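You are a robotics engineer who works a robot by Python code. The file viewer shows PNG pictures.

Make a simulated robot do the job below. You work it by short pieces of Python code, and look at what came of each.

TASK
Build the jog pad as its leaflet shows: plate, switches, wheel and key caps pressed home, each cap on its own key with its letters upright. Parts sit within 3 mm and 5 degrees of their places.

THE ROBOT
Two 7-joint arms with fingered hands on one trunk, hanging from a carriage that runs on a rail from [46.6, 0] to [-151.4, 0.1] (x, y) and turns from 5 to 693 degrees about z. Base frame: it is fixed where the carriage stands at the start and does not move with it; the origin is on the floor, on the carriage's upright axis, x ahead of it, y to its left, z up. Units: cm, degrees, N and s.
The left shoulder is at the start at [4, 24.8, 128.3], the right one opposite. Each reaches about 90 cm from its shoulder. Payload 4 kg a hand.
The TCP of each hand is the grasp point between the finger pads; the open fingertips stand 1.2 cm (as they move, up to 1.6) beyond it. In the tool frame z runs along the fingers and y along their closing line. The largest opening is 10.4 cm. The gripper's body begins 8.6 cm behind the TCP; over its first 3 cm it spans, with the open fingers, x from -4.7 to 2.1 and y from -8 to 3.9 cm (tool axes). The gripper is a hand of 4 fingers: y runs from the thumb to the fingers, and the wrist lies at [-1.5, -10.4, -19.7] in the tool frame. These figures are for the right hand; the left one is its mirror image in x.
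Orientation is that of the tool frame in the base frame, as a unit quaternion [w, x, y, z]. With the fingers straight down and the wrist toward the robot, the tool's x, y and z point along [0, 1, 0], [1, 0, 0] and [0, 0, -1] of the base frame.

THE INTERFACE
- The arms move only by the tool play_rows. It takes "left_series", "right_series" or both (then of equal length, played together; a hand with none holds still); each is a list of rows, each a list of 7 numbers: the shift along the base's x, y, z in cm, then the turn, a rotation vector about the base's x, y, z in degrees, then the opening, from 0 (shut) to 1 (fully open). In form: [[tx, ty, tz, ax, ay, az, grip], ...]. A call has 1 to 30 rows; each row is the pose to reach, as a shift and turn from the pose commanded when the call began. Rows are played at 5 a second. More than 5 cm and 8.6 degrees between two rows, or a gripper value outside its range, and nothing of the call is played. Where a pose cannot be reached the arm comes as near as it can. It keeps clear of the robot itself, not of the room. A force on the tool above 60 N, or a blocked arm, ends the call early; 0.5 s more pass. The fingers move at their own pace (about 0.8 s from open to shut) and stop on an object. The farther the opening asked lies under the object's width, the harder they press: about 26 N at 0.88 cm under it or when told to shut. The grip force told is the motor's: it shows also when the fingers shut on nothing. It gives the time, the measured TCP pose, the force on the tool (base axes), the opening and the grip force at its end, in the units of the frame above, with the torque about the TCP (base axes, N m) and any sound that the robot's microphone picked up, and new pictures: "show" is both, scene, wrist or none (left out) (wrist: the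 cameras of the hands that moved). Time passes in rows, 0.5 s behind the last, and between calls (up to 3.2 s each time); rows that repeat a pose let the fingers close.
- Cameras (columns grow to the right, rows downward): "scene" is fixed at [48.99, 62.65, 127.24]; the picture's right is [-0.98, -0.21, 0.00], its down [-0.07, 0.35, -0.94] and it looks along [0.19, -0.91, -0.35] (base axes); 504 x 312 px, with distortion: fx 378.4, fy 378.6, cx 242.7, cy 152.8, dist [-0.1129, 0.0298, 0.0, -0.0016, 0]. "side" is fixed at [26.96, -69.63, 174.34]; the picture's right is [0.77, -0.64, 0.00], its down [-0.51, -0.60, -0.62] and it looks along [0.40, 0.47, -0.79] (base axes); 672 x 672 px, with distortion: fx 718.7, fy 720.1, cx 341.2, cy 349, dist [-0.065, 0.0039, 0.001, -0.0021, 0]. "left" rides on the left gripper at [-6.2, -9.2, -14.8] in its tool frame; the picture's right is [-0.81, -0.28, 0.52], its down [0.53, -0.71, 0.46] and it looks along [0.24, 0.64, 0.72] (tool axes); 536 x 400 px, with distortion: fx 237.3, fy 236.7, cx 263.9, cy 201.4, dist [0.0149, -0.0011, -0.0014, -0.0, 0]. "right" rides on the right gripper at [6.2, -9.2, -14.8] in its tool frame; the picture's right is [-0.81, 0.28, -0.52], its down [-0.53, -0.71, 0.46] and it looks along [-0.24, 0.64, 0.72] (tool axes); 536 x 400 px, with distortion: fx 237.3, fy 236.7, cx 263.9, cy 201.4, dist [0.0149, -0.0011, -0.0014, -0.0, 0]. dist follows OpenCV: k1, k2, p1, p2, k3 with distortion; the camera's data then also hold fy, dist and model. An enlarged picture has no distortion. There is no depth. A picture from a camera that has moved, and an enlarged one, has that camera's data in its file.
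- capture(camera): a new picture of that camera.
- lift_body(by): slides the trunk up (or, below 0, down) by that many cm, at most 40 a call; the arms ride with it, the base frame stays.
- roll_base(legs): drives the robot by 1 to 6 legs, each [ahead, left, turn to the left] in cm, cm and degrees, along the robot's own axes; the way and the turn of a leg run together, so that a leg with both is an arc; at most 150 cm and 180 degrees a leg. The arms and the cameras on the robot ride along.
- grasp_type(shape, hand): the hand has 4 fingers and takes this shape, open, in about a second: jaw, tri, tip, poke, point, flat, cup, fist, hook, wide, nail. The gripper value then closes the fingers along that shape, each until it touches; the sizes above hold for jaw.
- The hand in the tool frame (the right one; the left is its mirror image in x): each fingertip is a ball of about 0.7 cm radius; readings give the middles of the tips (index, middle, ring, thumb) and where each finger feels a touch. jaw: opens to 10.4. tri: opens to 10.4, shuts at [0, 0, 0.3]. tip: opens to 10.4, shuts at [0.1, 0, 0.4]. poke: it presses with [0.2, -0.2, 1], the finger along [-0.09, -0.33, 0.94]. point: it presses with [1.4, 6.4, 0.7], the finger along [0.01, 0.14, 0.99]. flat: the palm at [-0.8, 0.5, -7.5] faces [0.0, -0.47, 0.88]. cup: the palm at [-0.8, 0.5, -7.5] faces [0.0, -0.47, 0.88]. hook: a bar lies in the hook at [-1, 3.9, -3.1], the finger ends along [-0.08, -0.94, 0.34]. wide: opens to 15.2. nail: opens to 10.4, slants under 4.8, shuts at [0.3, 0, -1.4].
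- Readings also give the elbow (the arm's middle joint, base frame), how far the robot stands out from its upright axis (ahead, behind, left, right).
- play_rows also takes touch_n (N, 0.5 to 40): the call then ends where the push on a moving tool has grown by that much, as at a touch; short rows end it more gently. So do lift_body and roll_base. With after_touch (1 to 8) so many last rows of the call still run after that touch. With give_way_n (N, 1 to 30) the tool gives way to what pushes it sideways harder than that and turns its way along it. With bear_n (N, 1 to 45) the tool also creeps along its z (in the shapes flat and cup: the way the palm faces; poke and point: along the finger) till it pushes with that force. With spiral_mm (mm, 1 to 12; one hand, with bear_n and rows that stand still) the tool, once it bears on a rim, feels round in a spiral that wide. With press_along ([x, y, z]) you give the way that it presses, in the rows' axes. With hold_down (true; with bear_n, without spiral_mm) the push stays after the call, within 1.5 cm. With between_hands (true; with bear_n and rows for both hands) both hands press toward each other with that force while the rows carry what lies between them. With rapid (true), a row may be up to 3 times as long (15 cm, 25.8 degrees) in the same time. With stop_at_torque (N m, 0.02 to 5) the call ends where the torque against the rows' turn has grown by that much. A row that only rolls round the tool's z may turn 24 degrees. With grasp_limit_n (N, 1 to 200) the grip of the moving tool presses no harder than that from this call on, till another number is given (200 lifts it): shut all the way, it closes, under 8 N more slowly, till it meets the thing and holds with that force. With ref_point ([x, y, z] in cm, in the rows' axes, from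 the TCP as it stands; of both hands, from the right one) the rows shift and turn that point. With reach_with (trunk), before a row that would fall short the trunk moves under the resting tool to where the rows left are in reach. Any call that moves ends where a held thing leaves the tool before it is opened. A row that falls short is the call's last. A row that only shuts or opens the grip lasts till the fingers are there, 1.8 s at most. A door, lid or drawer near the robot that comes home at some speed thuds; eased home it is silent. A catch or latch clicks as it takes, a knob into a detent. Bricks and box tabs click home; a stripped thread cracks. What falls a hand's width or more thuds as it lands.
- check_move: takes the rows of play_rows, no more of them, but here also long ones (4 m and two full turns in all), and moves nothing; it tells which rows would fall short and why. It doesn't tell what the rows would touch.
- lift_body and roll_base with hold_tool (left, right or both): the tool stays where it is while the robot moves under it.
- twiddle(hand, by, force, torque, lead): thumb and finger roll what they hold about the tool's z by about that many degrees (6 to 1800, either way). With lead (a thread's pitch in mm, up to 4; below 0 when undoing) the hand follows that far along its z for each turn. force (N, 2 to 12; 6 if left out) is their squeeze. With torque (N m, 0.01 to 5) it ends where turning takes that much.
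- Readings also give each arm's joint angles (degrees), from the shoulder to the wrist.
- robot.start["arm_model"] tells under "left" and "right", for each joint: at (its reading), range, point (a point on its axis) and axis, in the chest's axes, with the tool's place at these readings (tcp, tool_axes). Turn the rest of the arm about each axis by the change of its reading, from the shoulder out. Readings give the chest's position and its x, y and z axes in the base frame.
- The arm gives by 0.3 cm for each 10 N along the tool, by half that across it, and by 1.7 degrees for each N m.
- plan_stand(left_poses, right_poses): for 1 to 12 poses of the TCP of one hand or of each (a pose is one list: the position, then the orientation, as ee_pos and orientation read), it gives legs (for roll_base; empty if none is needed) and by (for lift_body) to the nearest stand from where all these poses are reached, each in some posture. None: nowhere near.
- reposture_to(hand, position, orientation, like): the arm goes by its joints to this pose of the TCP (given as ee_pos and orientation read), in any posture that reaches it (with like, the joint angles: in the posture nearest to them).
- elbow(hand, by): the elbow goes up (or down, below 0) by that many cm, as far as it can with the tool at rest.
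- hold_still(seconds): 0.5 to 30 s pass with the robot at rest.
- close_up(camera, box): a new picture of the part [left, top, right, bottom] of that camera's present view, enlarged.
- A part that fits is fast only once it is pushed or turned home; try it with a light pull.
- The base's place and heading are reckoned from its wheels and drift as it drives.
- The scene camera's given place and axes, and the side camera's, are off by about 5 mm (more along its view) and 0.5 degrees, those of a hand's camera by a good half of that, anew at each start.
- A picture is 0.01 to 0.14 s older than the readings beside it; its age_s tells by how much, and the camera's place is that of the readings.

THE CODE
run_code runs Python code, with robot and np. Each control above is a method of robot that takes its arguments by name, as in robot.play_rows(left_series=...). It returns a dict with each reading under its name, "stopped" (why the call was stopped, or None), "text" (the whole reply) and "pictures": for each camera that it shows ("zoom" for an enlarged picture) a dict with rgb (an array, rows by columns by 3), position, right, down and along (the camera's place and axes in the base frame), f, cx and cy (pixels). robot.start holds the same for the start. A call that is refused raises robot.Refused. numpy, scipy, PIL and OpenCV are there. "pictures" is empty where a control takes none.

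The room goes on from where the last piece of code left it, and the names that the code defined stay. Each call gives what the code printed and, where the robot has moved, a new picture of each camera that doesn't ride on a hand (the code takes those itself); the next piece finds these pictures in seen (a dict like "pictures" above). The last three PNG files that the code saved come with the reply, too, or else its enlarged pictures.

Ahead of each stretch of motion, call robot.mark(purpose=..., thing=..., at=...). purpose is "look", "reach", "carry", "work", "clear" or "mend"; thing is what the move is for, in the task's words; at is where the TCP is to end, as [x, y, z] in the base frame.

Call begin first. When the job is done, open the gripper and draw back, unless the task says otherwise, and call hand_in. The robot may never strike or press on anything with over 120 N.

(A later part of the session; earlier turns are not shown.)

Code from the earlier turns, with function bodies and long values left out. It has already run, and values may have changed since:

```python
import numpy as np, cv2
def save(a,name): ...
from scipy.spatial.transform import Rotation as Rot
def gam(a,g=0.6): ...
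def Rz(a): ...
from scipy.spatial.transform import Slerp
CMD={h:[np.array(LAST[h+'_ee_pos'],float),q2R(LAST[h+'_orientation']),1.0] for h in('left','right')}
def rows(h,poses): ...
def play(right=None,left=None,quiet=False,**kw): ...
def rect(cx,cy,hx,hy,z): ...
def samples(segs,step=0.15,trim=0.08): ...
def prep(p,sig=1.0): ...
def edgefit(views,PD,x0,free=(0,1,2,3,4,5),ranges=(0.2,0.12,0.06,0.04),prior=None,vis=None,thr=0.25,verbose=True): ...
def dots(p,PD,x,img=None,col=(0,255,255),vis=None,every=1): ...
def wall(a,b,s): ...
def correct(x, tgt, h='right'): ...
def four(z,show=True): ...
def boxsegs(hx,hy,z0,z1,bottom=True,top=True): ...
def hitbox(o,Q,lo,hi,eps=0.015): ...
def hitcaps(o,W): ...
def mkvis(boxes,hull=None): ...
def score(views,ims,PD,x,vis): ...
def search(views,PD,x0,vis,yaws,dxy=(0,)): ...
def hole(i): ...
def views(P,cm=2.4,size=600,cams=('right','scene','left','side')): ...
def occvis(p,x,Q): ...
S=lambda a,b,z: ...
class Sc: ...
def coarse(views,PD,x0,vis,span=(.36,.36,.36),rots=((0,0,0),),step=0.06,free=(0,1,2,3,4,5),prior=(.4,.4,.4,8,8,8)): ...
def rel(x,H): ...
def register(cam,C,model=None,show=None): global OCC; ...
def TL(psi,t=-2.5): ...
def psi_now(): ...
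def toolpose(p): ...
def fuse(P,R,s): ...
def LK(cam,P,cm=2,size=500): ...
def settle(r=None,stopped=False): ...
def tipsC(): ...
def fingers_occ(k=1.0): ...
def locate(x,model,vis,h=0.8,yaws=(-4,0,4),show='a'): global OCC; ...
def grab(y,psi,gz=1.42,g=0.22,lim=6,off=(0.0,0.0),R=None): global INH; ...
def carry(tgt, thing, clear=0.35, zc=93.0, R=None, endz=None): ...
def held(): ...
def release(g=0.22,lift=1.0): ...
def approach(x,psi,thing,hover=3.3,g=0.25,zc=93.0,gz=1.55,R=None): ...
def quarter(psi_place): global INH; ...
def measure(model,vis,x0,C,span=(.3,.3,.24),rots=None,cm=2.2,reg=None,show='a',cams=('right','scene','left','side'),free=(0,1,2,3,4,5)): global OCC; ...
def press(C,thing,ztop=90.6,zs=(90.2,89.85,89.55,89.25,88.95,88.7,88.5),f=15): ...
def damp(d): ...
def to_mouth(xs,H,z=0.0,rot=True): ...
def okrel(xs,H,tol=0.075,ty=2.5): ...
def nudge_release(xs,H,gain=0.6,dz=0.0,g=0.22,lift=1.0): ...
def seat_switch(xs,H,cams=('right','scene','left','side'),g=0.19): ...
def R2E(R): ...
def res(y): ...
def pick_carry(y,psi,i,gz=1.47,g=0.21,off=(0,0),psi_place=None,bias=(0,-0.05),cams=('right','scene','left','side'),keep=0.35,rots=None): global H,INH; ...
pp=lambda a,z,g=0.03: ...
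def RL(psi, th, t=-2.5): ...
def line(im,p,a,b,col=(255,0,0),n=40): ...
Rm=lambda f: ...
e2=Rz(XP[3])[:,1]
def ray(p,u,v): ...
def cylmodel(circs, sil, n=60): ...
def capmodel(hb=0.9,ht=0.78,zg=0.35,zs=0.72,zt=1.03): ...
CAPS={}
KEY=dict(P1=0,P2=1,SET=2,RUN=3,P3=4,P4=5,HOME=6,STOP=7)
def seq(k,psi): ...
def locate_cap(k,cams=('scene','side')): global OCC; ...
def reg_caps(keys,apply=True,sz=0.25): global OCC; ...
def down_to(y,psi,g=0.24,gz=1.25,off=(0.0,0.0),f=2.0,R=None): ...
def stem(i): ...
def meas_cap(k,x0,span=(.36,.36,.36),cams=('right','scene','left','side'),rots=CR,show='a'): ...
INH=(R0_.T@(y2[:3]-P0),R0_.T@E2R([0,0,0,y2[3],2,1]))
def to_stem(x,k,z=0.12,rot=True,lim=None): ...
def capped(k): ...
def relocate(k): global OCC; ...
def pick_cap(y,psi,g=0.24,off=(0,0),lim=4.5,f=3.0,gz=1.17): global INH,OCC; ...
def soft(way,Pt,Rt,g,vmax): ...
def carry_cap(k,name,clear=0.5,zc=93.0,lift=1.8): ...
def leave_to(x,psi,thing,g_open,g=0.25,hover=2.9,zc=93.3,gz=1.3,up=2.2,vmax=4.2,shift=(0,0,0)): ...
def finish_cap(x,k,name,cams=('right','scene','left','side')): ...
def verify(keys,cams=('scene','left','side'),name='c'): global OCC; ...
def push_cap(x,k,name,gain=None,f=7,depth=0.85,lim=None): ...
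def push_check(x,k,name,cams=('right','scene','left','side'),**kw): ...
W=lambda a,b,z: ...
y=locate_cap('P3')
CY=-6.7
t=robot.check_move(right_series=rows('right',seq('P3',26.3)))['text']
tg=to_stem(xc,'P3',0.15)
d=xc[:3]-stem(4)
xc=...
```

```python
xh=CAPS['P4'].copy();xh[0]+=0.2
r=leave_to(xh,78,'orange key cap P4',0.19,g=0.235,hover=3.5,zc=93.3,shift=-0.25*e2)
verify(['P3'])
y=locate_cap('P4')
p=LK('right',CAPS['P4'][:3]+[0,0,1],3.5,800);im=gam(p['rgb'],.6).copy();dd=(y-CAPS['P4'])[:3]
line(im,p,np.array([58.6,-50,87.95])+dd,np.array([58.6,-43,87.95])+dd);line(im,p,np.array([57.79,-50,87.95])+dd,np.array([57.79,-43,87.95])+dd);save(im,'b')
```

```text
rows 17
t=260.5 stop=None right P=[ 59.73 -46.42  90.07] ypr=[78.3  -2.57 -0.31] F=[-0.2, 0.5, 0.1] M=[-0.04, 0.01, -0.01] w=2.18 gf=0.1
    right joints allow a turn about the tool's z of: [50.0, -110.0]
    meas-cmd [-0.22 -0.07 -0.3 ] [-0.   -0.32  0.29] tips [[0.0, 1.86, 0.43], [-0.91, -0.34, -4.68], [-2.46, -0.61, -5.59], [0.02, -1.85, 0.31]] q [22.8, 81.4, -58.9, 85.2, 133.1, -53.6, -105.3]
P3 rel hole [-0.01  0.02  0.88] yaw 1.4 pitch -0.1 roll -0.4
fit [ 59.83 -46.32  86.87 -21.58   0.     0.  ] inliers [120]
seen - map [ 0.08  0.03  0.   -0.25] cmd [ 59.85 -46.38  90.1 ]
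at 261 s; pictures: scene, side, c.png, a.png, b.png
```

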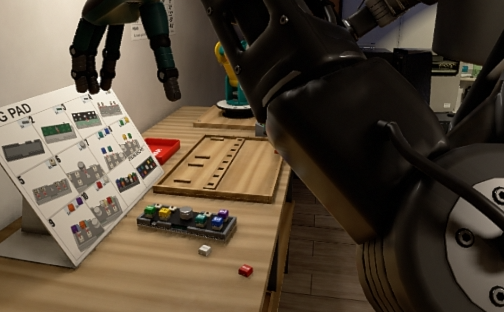

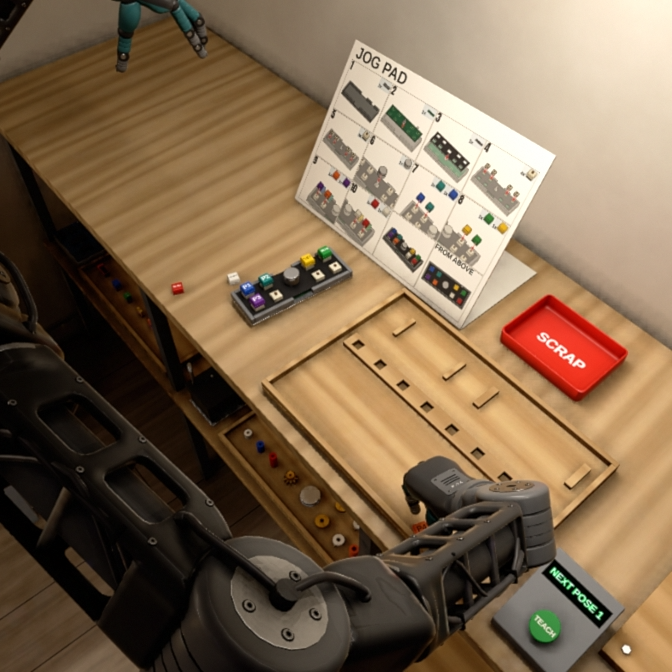

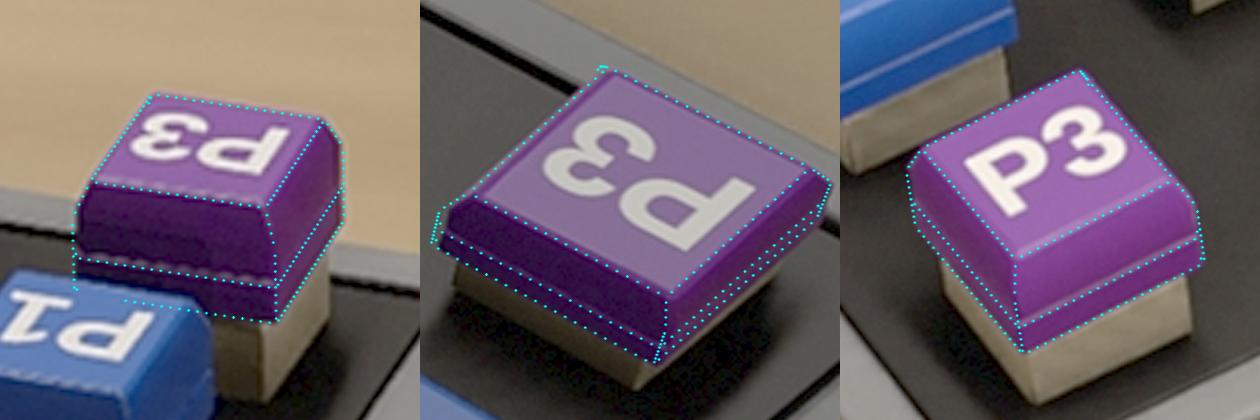

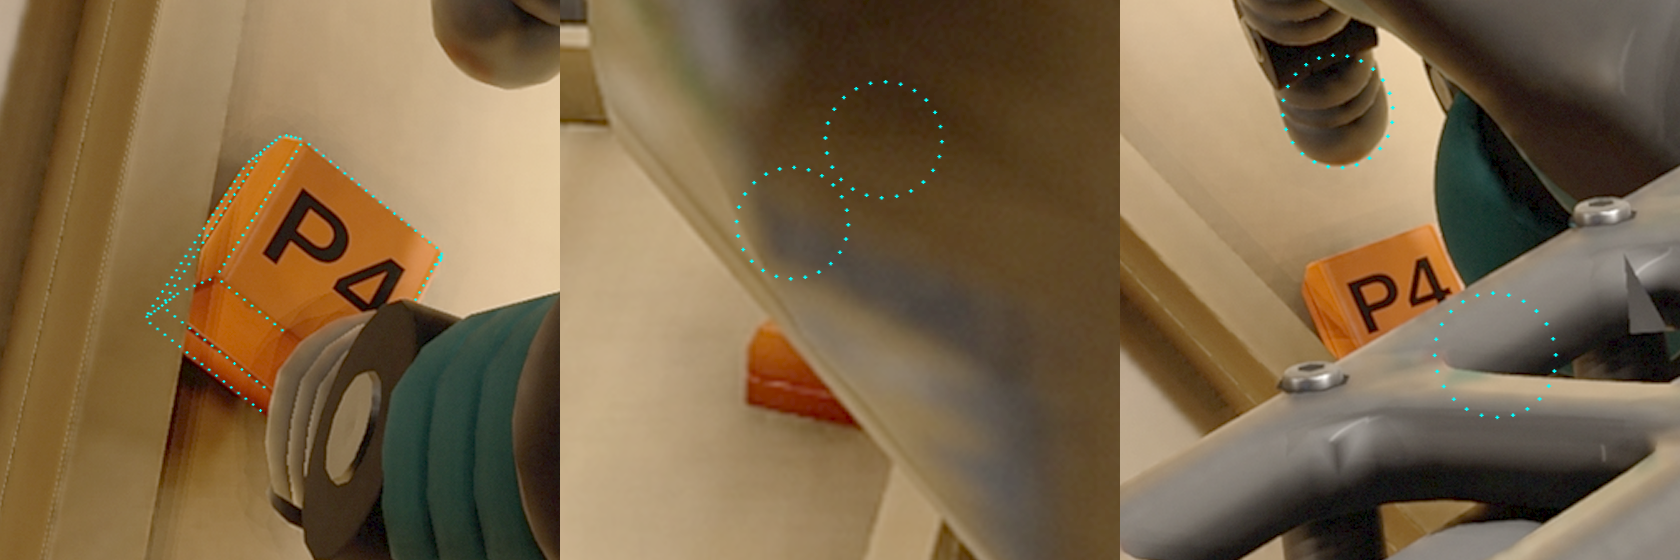

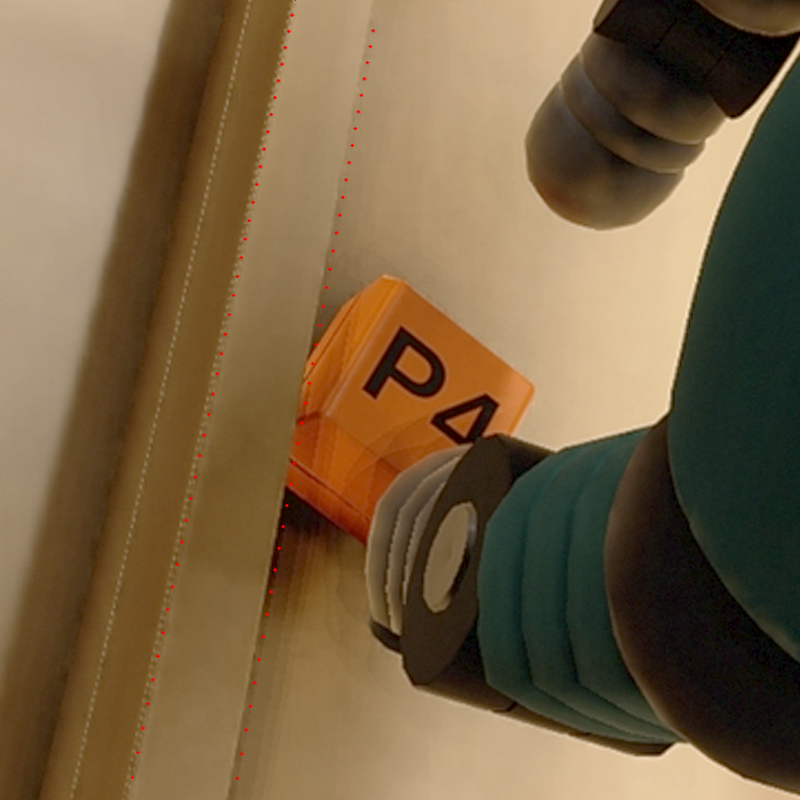

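```python
y1=pick_cap(y,78,g=0.245,off=(0,0.05),lim=5)
```

```text
t=262.4 stop=stopped in row 5 (right hand): the force on the tool changed by as much as was asked; the commanded pose now lies on the row's line, as far along as the tool got right P=[ 59.9  -46.41  88.27] ypr=[77.82 -2.29  0.13] F=[-0.6, -0.4, 0.2] M=[0.02, 0.03, 0.0] w=2.33 gf=0.0
    right joints allow a turn about the tool's z of: [50.0, -110.0]
    stopped in row 5 (right hand): the force on the tool changed by as much as was asked; the commanded pose now lies on the row's line, as far along as the tool got
    meas-cmd [-0.04 -0.07  0.23] [-0.18  0.17 -0.17] tips [[0.0, 1.86, 0.43], [-0.91, -0.34, -4.68], [-2.46, -0.61, -5.59], [0.01, -2.11, 0.28]] q [26.0, 78.9, -63.4, 82.3, 133.3, -52.9, -106.2]
touch; cmd [ 59.94 -46.34  88.04] meas [ 59.9  -46.41  88.27]
t=263.6 stop=None right P=[ 59.9  -46.43  88.28] ypr=[77.82 -2.29  0.13] F=[-0.2, -0.3, 1.6] M=[0.03, 0.03, 0.02] w=1.24 gf=5.0
    left_mean force: [0.18, 0.07, 0.17]
    right_mean force: [-0.07, -0.05, 0.59]
    right_touch: [[0.11, 0.82, 0.61], -, -, [0.01, -1.0, 0.41]]
    right joints allow a turn about the tool's z of: [50.0, -110.0]
    meas-cmd [-0.04 -0.09  0.01] [-0.18  0.17 -0.17] tips [[0.11, 1.26, 0.44], [-0.78, -0.27, -5.07], [-2.5, -0.7, -5.87], [-0.01, -1.56, 0.35]] q [26.0, 79.0, -63.4, 82.3, 133.4, -52.9, -106.2]
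fit [ 59.8  -46.39  86.87 -15.97  -0.81  -1.79] inliers [96]
[-0.03 -0.07  0.    5.62 -0.81 -1.79]
in hand [ 0.12 -0.14  1.39]
at 264 s; pictures: scene, side, b.png
```

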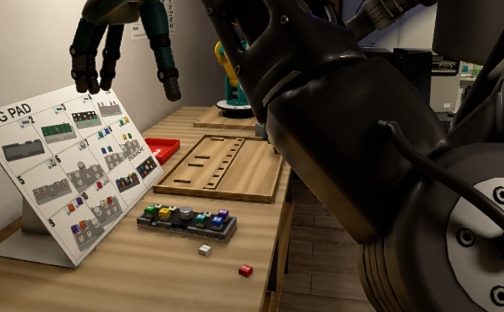

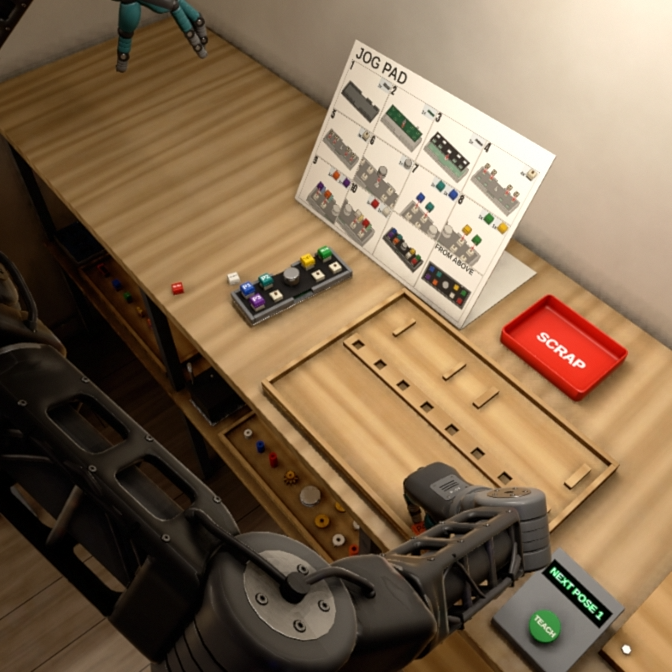

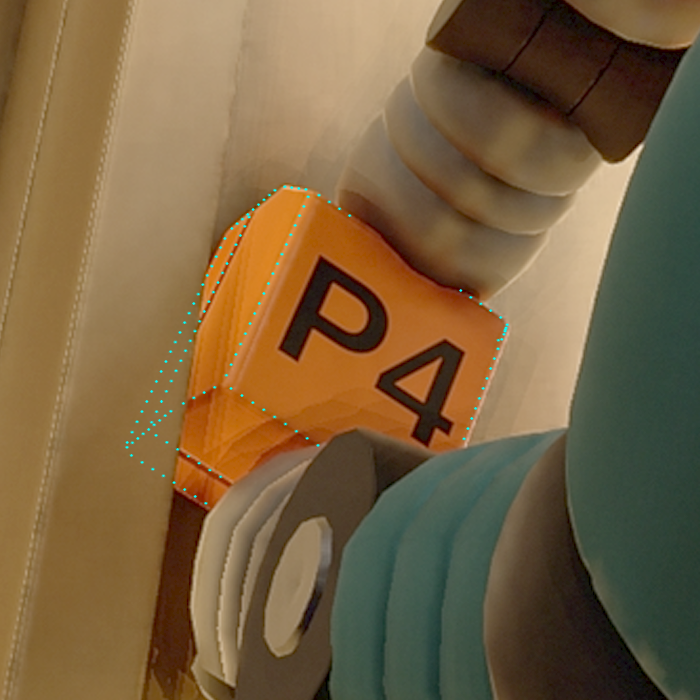

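```python
def carry_cap(k,name,clear=0.5,zc=93.0,lift=1.8,away=(0,0,0)):
    S=stem(KEY[k]);Rt=Rz(CY)@INH[1].T;Pt=S-Rt@(INH[0]+[0,0,.08])+[0,0,clear];aw=np.array(away,float)
    robot.mark(purpose='carry',thing=name,at=[float(v) for v in Pt-[0,0,clear]])
    P0,R0_,g0=CMD['right'];d=Pt-P0;d[2]=0;u=d/np.linalg.norm(d);kk=min(3,np.linalg.norm(d)/4)
    Rm=Slerp([0,1],Rot.from_matrix([R0_,Rt]))(0.08).as_matrix()
    way=[(P0+[0,0,lift]+aw,None,None),(np.r_[(P0+aw+u*kk*0.5)[:2],zc-0.5],Rm,None),(np.r_[(Pt-u*kk*0.4)[:2],zc],Rt,None)]
    ps=[(P0+[0,0,.35]+aw*.3,R0_,0.0)]+soft(way,Pt,Rt,0.0,3.8);print('rows',len(ps))
    r=play(ps);settle(stopped=True);return r
r=carry_cap('P4','orange key cap P4',clear=0.6,away=(0.4,0,0));xc=meas_cap('P4',held())
```

```text
rows 18
t=267.7 stop=None right P=[69.66 -2.64 91.  ] ypr=[87.22 -3.99  0.79] F=[0.0, 0.3, 0.9] M=[0.0, -0.01, 0.0] w=0.94 gf=5.4
    right_touch: [[0.15, 0.76, 0.62], -, -, [-0.07, -0.95, 0.59]]
    right joints allow a turn about the tool's z of: [160.0, -140.0]
    meas-cmd [ 0.01  0.1  -0.14] [-0.34  0.12 -0.01] tips [[-0.07, 1.23, 0.52], [-0.79, -0.31, -5.62], [-2.49, -0.48, -6.37], [0.11, -1.46, 0.3]] q [47.6, 33.5, -73.8, 87.2, 86.4, -48.9, -48.9]
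right reg [ 0.04 -0.06  0.15 -0.02]; left [0.03 0.01]; fit [69.59 -2.68 89.55 -8.39  0.07  0.36] inliers [124, 130, 102, 126]
rel stem [0.06 0.08 0.49] yaw -1.7 pitch 0.1 roll 0.4 below TCP 1.54
at 268 s; pictures: scene, side, a.png
```

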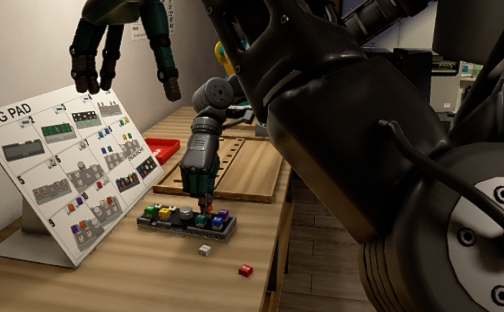

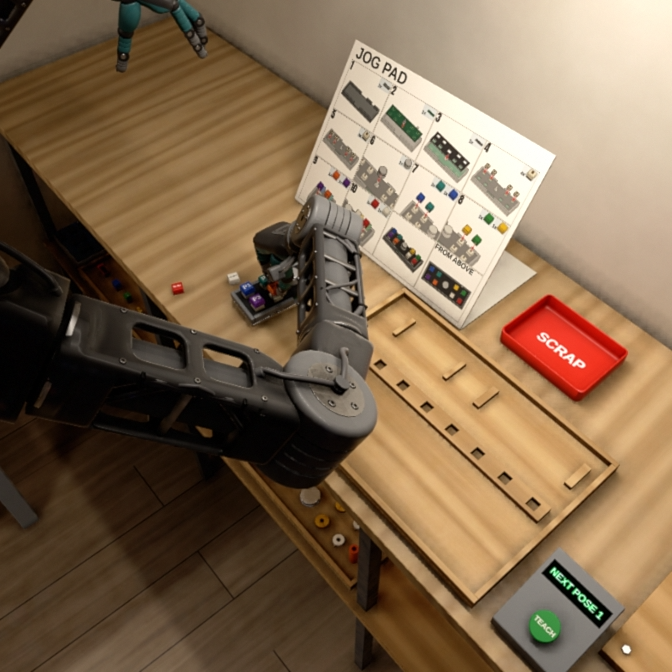

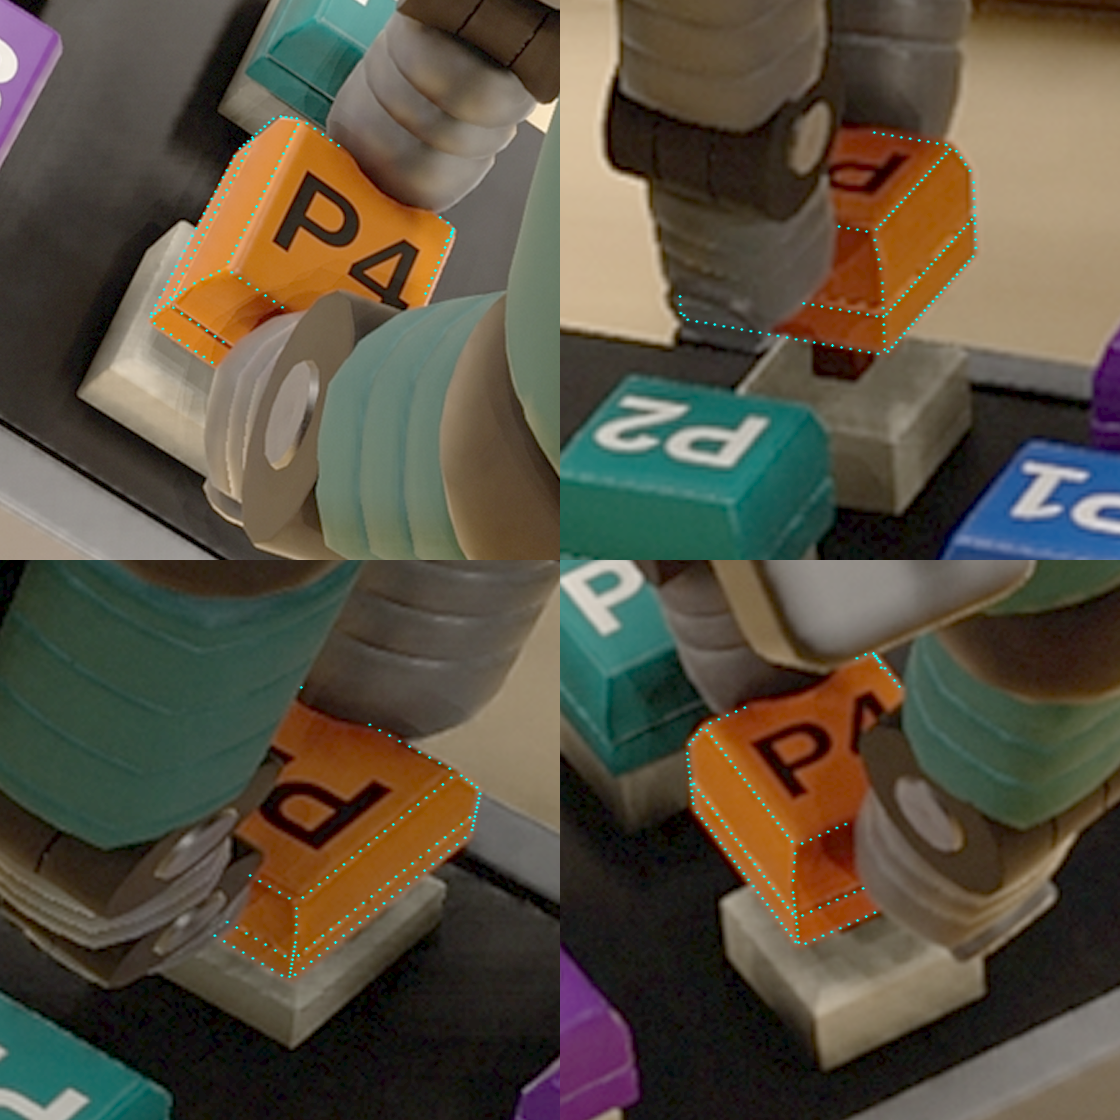

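```python
xc,ok=push_check(xc,'P4','orange key cap P4')
```

```text
t=269.4 stop=None right P=[69.67 -2.74 90.19] ypr=[88.59 -4.    0.85] F=[-0.7, -0.4, 6.1] M=[0.0, 0.0, 0.02] w=0.95 gf=4.9
    right_touch: [[0.1, 0.8, 0.59], -, -, [0.12, -0.98, 0.46]]
    right joints allow a turn about the tool's z of: [170.0, -130.0]
    heard: snap
    meas-cmd [-0.05  0.04  0.28] [ 0.22  0.05 -0.27] tips [[0.06, 1.36, 0.47], [-0.79, -0.31, -5.62], [-2.49, -0.48, -6.37], [0.11, -1.46, 0.3]] q [47.0, 32.6, -73.6, 85.2, 87.6, -49.3, -52.2]
right reg [ 0.05 -0.01  0.29 -0.26]; left [0.03 0.  ]; fit [69.52 -2.74 88.78 -7.03  0.3  -0.73] inliers [90, 117, 110, 131]
rel stem [ 0.01  0.02 -0.28] yaw -0.3 pitch 0.3 roll -0.7 below TCP 1.42
P4 snap True
at 269 s; pictures: scene, side, a.png
```

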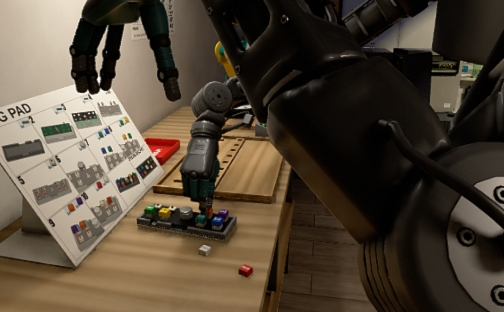

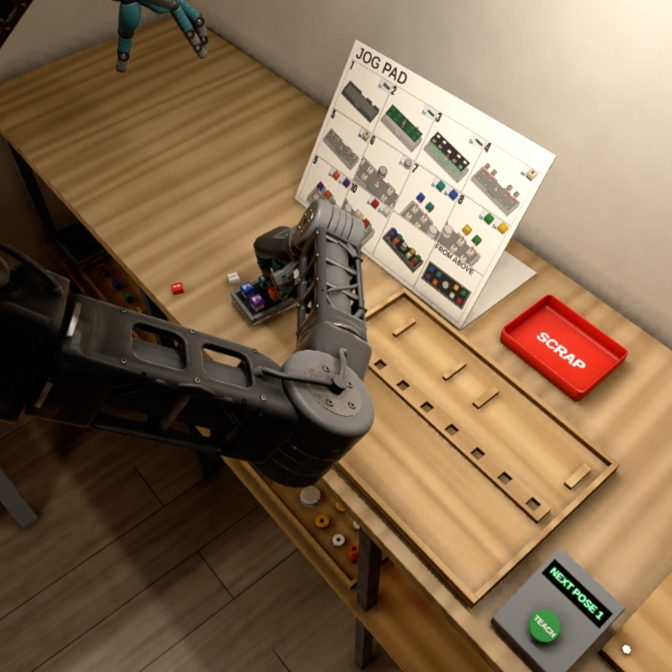

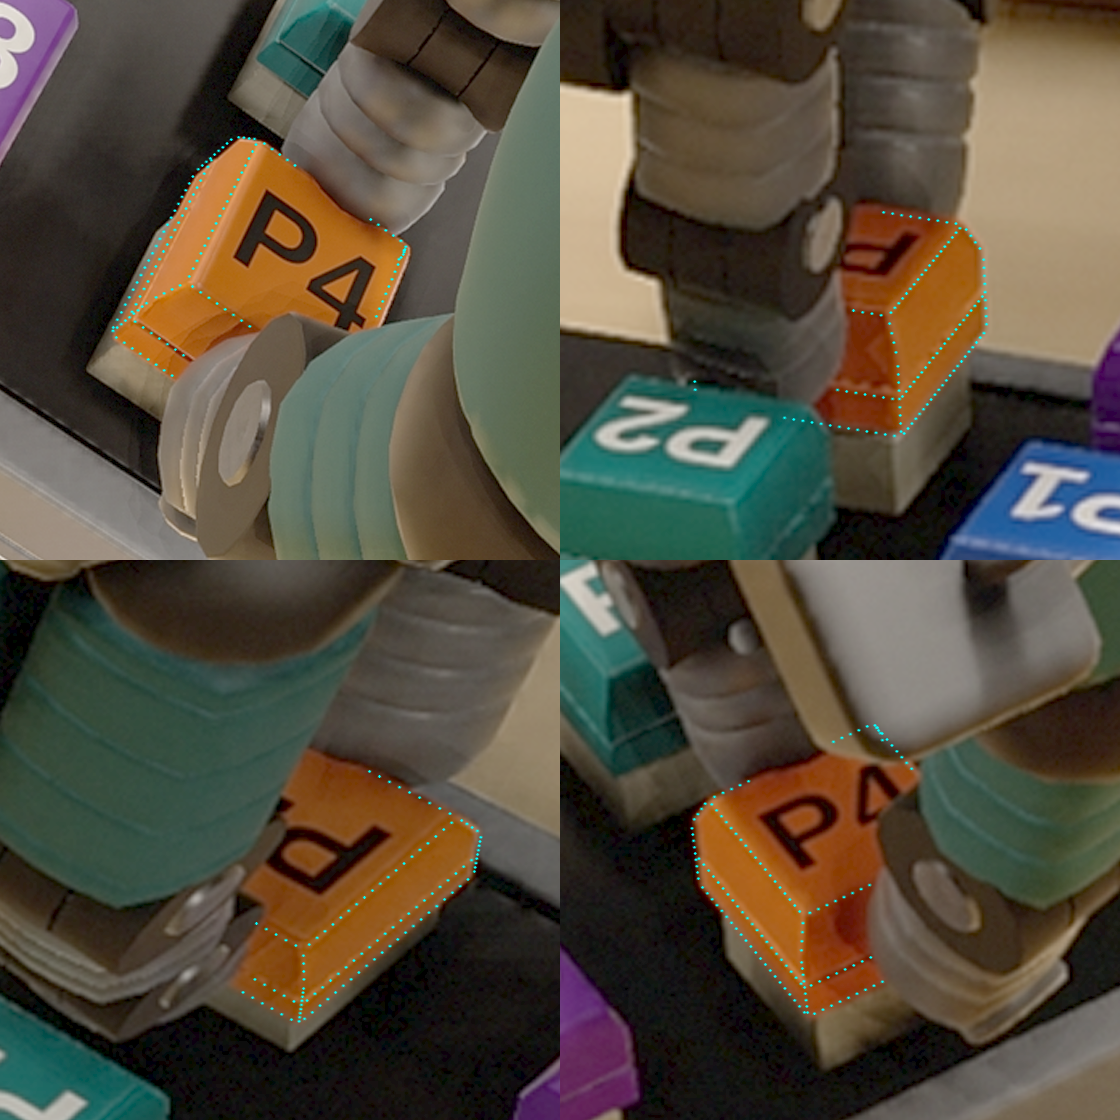

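```python
ts=[robot.check_move(right_series=rows('right',seq(k,ps_)))['text'].split('\n')[0] for k,ps_ in(('HOME',71),('STOP',66.5))];print(ts)
if all('every row' in t for t in ts):
    r=leave_to(CAPS['HOME'],71,'white key cap HOME',0.19,g=0.24,hover=3.7,zc=93.3,shift=-0.25*e2,vmax=3.0)
    y=locate_cap('HOME',cams=('scene','left'))
```

```text
['every row is in reach', 'every row is in reach']
rows 10
t=271.8 stop=None right P=[67.33  6.48 89.31] ypr=[71.   -2.68 -0.02] F=[0.2, -0.3, -0.7] M=[-0.04, 0.02, -0.02] w=2.45 gf=0.0
    right joints allow a turn about the tool's z of: [120.0, -150.0]
    meas-cmd [-0.05 -0.03 -0.35] [ 0.16 -0.07 -0.  ] tips [[-0.04, 2.02, 0.49], [-0.82, -0.44, -4.72], [-2.49, -0.61, -5.61], [-0.01, -2.04, 0.32]] q [45.6, 24.1, -79.0, 90.3, 55.1, -42.6, -8.2]
fit [ 67.38   6.52  85.96 -18.71   0.     0.  ] inliers [151]
seen - map [-0.    0.    0.    0.24] cmd [67.37  6.47 89.34]
at 272 s; pictures: scene, side, a.png
```

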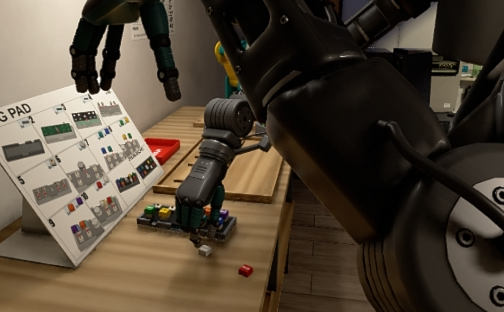

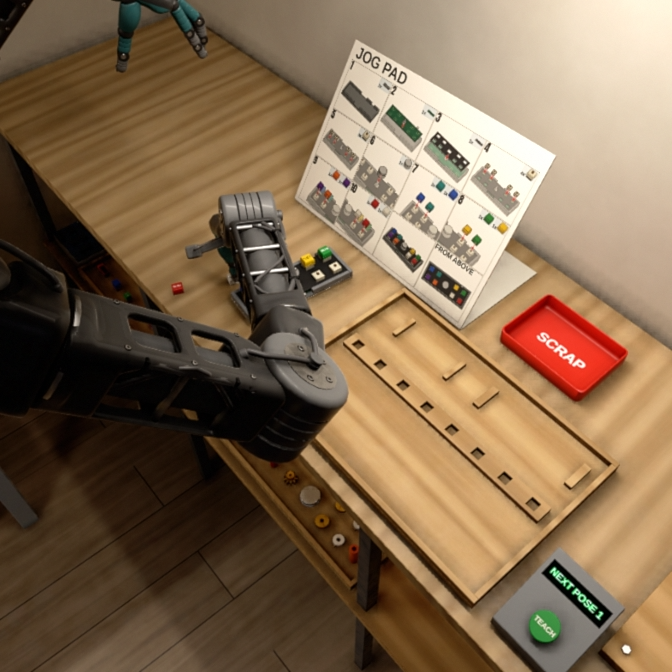

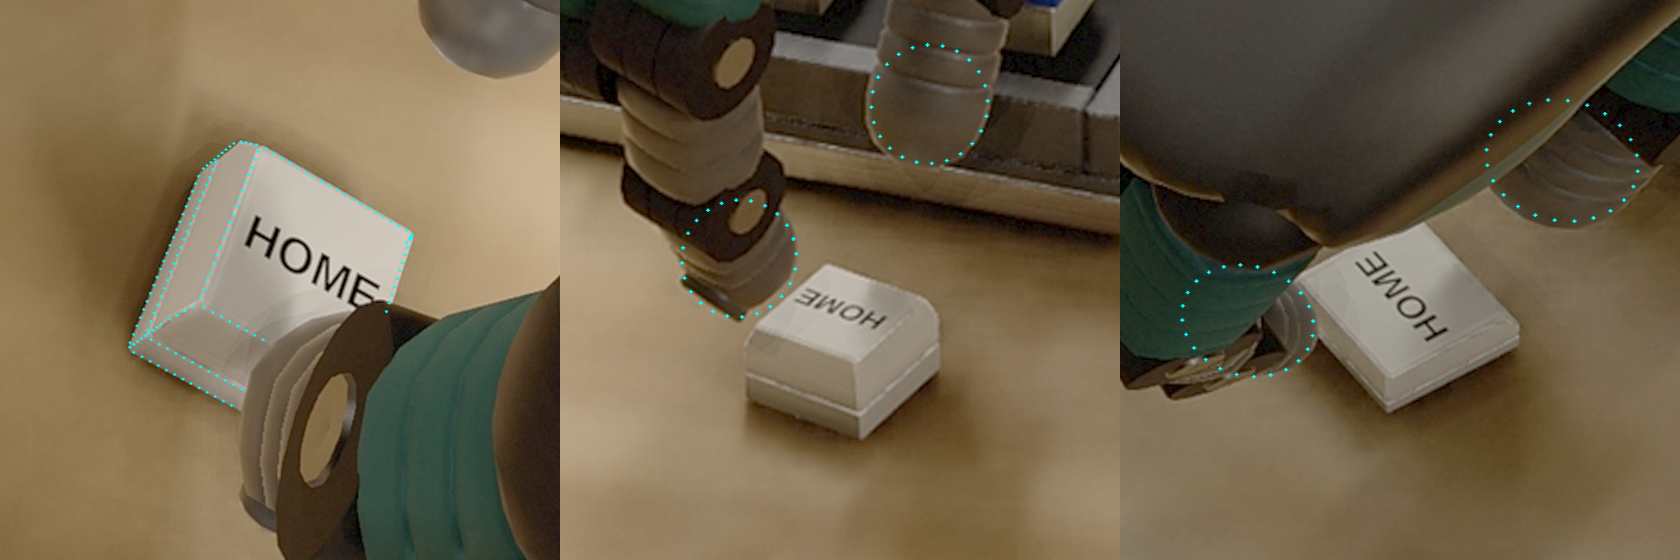

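```python
y1=pick_cap(y,71.2,g=0.24,off=(0,-0.02),lim=5)
if y1 is not None and abs(INH[0][0]-0.1)<0.3:
    r=carry_cap('HOME','white key cap HOME',clear=0.6,lift=3.4,zc=93.3);xc=meas_cap('HOME',held())
```

```text
t=273.6 stop=stopped in row 5 (right hand): the force on the tool changed by as much as was asked; the commanded pose now lies on the row's line, as far along as the tool got right P=[67.25  6.58 87.4 ] ypr=[71.11 -2.56 -0.04] F=[0.3, 0.6, 0.0] M=[-0.01, 0.02, -0.01] w=2.49 gf=0.0
    right_touch: [-, -, -, [0.4, -2.35, 1.18]]
    right joints allow a turn about the tool's z of: [110.0, -110.0]
    stopped in row 5 (right hand): the force on the tool changed by as much as was asked; the commanded pose now lies on the row's line, as far along as the tool got
    meas-cmd [-0.17  0.08  0.27] [ 0.05 -0.06 -0.09] tips [[-0.04, 2.02, 0.49], [-0.82, -0.44, -4.72], [-2.49, -0.61, -5.61], [0.06, -2.1, 0.25]] q [44.4, 22.9, -79.5, 87.2, 55.1, -40.6, -10.0]
touch; cmd [67.42  6.5  87.13] meas [67.25  6.58 87.4 ]
t=275.0 stop=None right P=[67.26  6.56 87.41] ypr=[71.   -2.68 -0.02] F=[0.7, -0.3, 0.4] M=[0.01, -0.01, 0.01] w=1.42 gf=4.7
    left_mean force: [-0.08, 0.08, 0.15]
    right_mean force: [0.07, -0.04, 0.6]
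    right_touch: [[-0.04, 0.85, 0.45], -, -, [-0.03, -0.76, 0.5]]
    right joints allow a turn about the tool's z of: [110.0, -110.0]
    meas-cmd [-0.16  0.06  0.15] [ 0.16 -0.07 -0.2 ] tips [[-0.02, 1.38, 0.4], [-0.75, -0.37, -5.22], [-2.51, -0.82, -6.12], [0.0, -1.39, 0.25]] q [44.4, 23.0, -79.5, 87.2, 55.1, -40.5, -10.0]
fit [ 67.43   6.54  85.96 -18.51  -0.9   -0.1 ] inliers [125]
[ 0.05  0.02  0.    0.2  -0.9  -0.1 ]
in hand [-0.   -0.02  1.3 ]
rows 10
t=277.3 stop=None right P=[77.4  -3.5  91.27] ypr=[82.99 -2.24  0.94] F=[-1.2, -0.7, 0.7] M=[0.0, -0.01, -0.01] w=1.46 gf=5.0
    right_touch: [[-0.09, 0.93, 0.47], -, -, [0.12, -0.81, 0.53]]
    right joints allow a turn about the tool's z of: [200.0, -60.0]
    meas-cmd [-0.09  0.25  0.23] [-0.35  0.08  0.02] tips [[-0.02, 1.38, 0.4], [-0.73, -0.28, -5.66], [-2.47, -0.5, -6.46], [0.0, -1.39, 0.25]] q [51.6, 25.5, -70.4, 70.1, 89.5, -53.0, -54.3]
right reg [-0.03 -0.18  0.04 -0.01]; left [ 0.02 -0.01]; fit [77.51 -3.57 89.77 -7.26  2.64 -0.47] inliers [105, 121, 134, 90]
rel stem [0.02 0.14 0.71] yaw -0.6 pitch 2.6 roll -0.5 below TCP 1.51
at 277 s; pictures: scene, side, b.png, a.png
```

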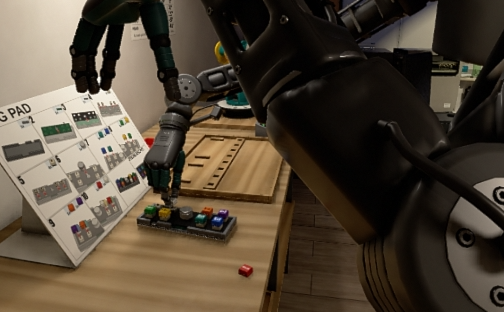

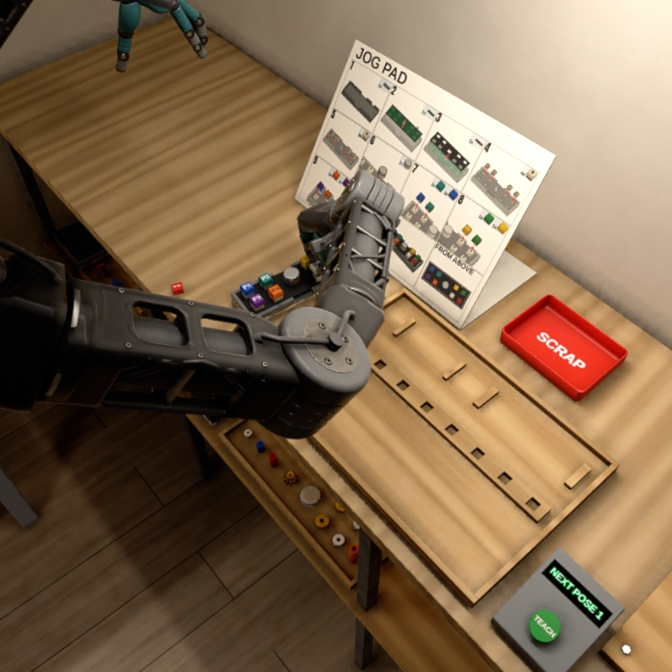

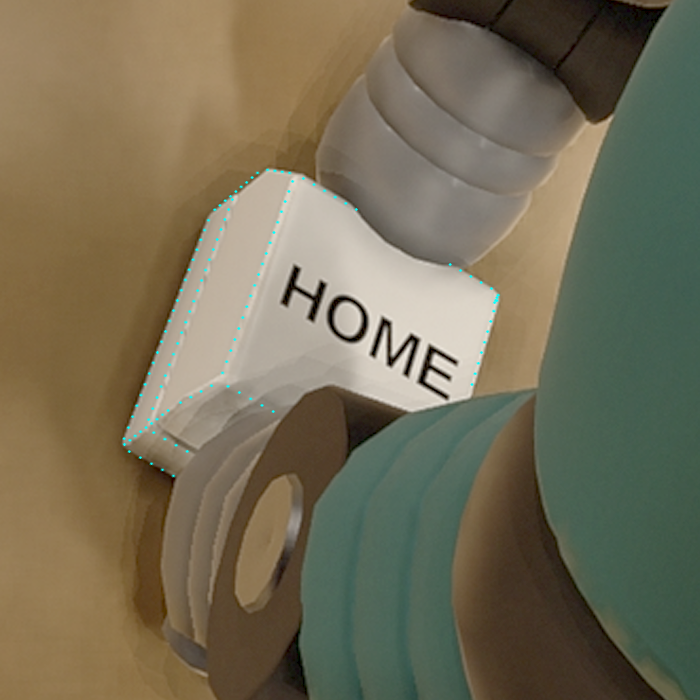

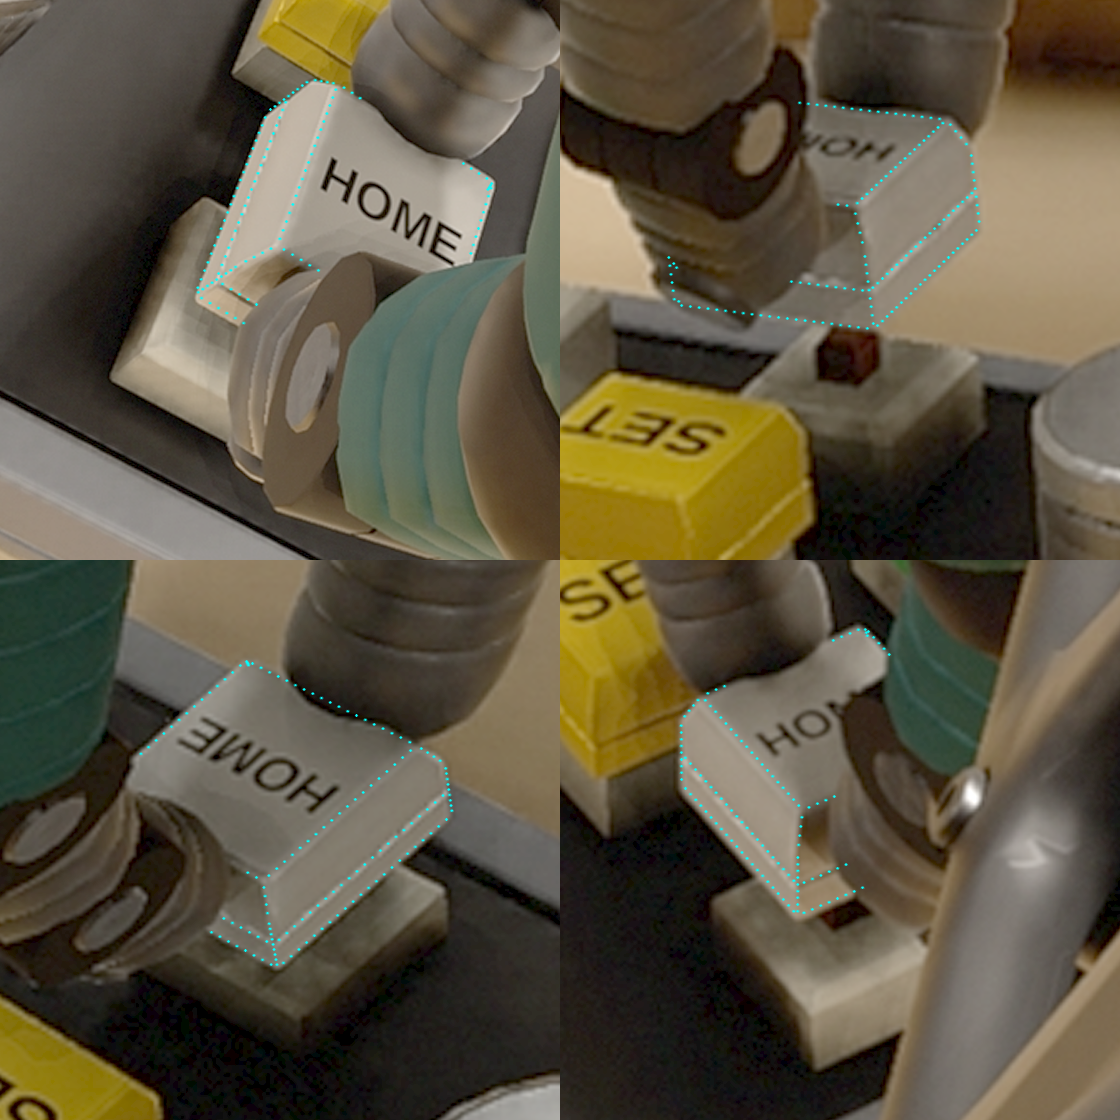

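```python
xc,ok=push_check(xc,'HOME','white key cap HOME',gain=1.15)
```

```text
t=279.5 stop=stopped in row 7 (right hand): the force on the tool changed by as much as was asked; the commanded pose now lies on the row's line, as far along as the tool got right P=[77.39 -3.73 90.17] ypr=[83.71 -2.69 -0.89] F=[-1.8, -0.8, 2.9] M=[0.03, -0.01, -0.02] w=1.56 gf=4.9
    right_touch: [[0.09, 0.86, 0.5], -, -, [0.1, -0.91, 0.49]]
    right joints allow a turn about the tool's z of: [200.0, -60.0]
    heard: snap
    stopped in row 7 (right hand): the force on the tool changed by as much as was asked; the commanded pose now lies on the row's line, as far along as the tool got
    meas-cmd [-0.02  0.1   0.3 ] [0.05 0.   0.12] tips [[0.05, 1.41, 0.39], [-0.73, -0.28, -5.66], [-2.47, -0.5, -6.46], [0.08, -1.39, 0.22]] q [50.3, 25.5, -70.2, 69.8, 89.0, -51.2, -56.6]
right reg [ 0.05  0.01  0.09 -0.23]; left [0.02 0.  ]; fit [77.46 -3.68 88.78 -6.53  2.67 -1.68] inliers [98, 127, 122, 108]
rel stem [-0.02  0.02 -0.28] yaw 0.2 pitch 2.7 roll -1.7 below TCP 1.49
HOME snap True
at 280 s; pictures: scene, side, a.png
```

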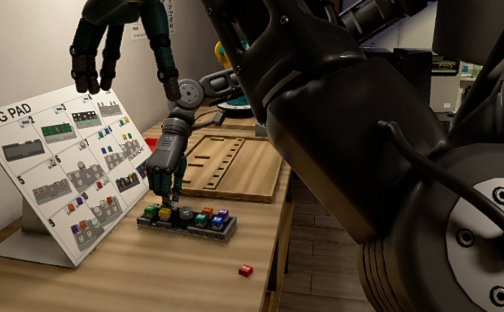

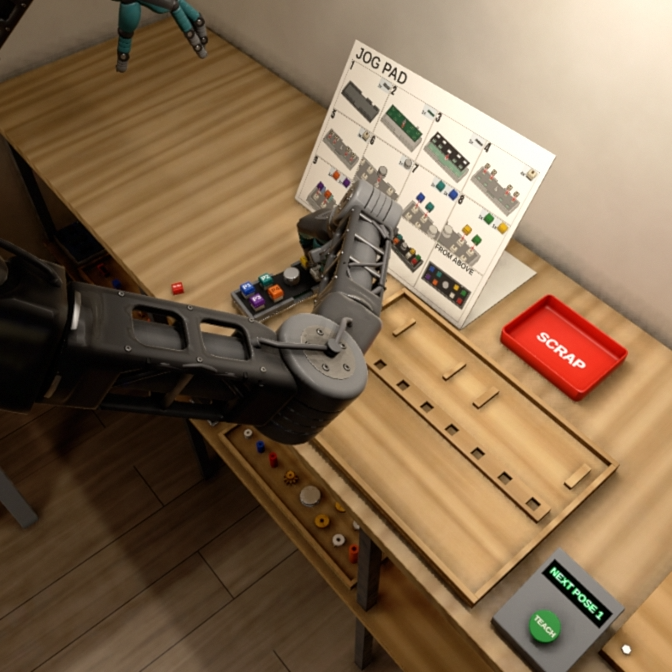

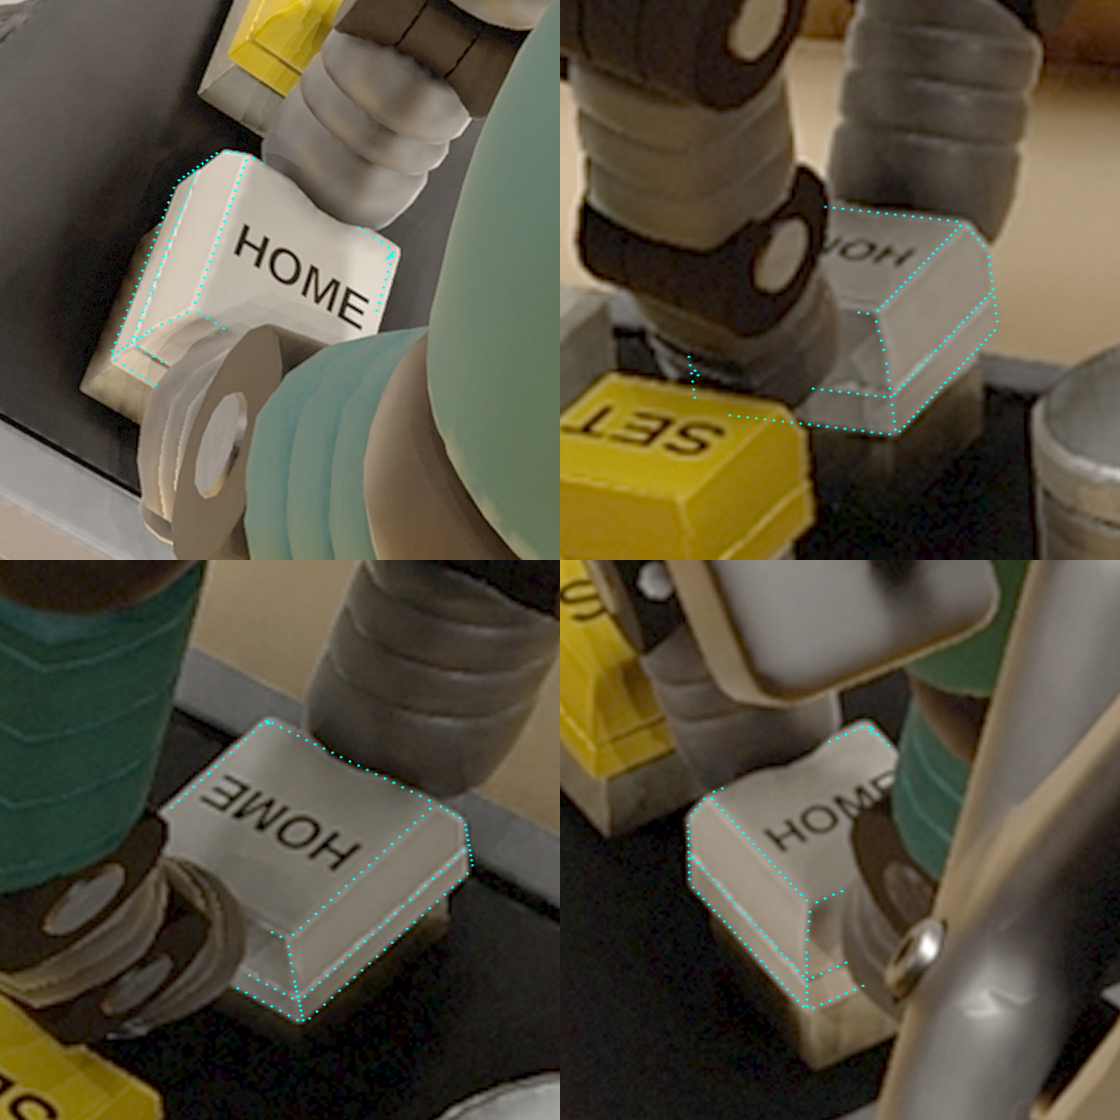

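```python
r=leave_to(CAPS['STOP'],66.5,'red key cap STOP',0.19,g=0.24,hover=3.2,zc=93.5,shift=-0.14*e2,vmax=3.8)
y=locate_cap('STOP',cams=('scene','side'))
```

```text
rows 13
t=282.5 stop=None right P=[58.88 10.82 88.94] ypr=[66.46 -2.25 -0.12] F=[0.4, 0.3, -0.6] M=[0.01, 0.01, 0.02] w=2.58 gf=0.0
    right joints allow a turn about the tool's z of: [90.0, -180.0]
    meas-cmd [-0.12  0.05 -0.22] [-0.28 -0.01 -0.04] tips [[0.03, 1.92, 0.39], [-0.92, -0.43, -4.81], [-2.47, -0.73, -5.48], [0.01, -1.97, 0.3]] q [36.6, 21.1, -79.3, 100.4, 31.9, -49.2, 12.2]
fit [ 58.97  10.74  85.96 -23.18   0.     0.  ] inliers [150]
seen - map [-0.04 -0.03  0.    0.27] cmd [58.98 10.84 88.88]
at 283 s; pictures: scene, side, a.png
```

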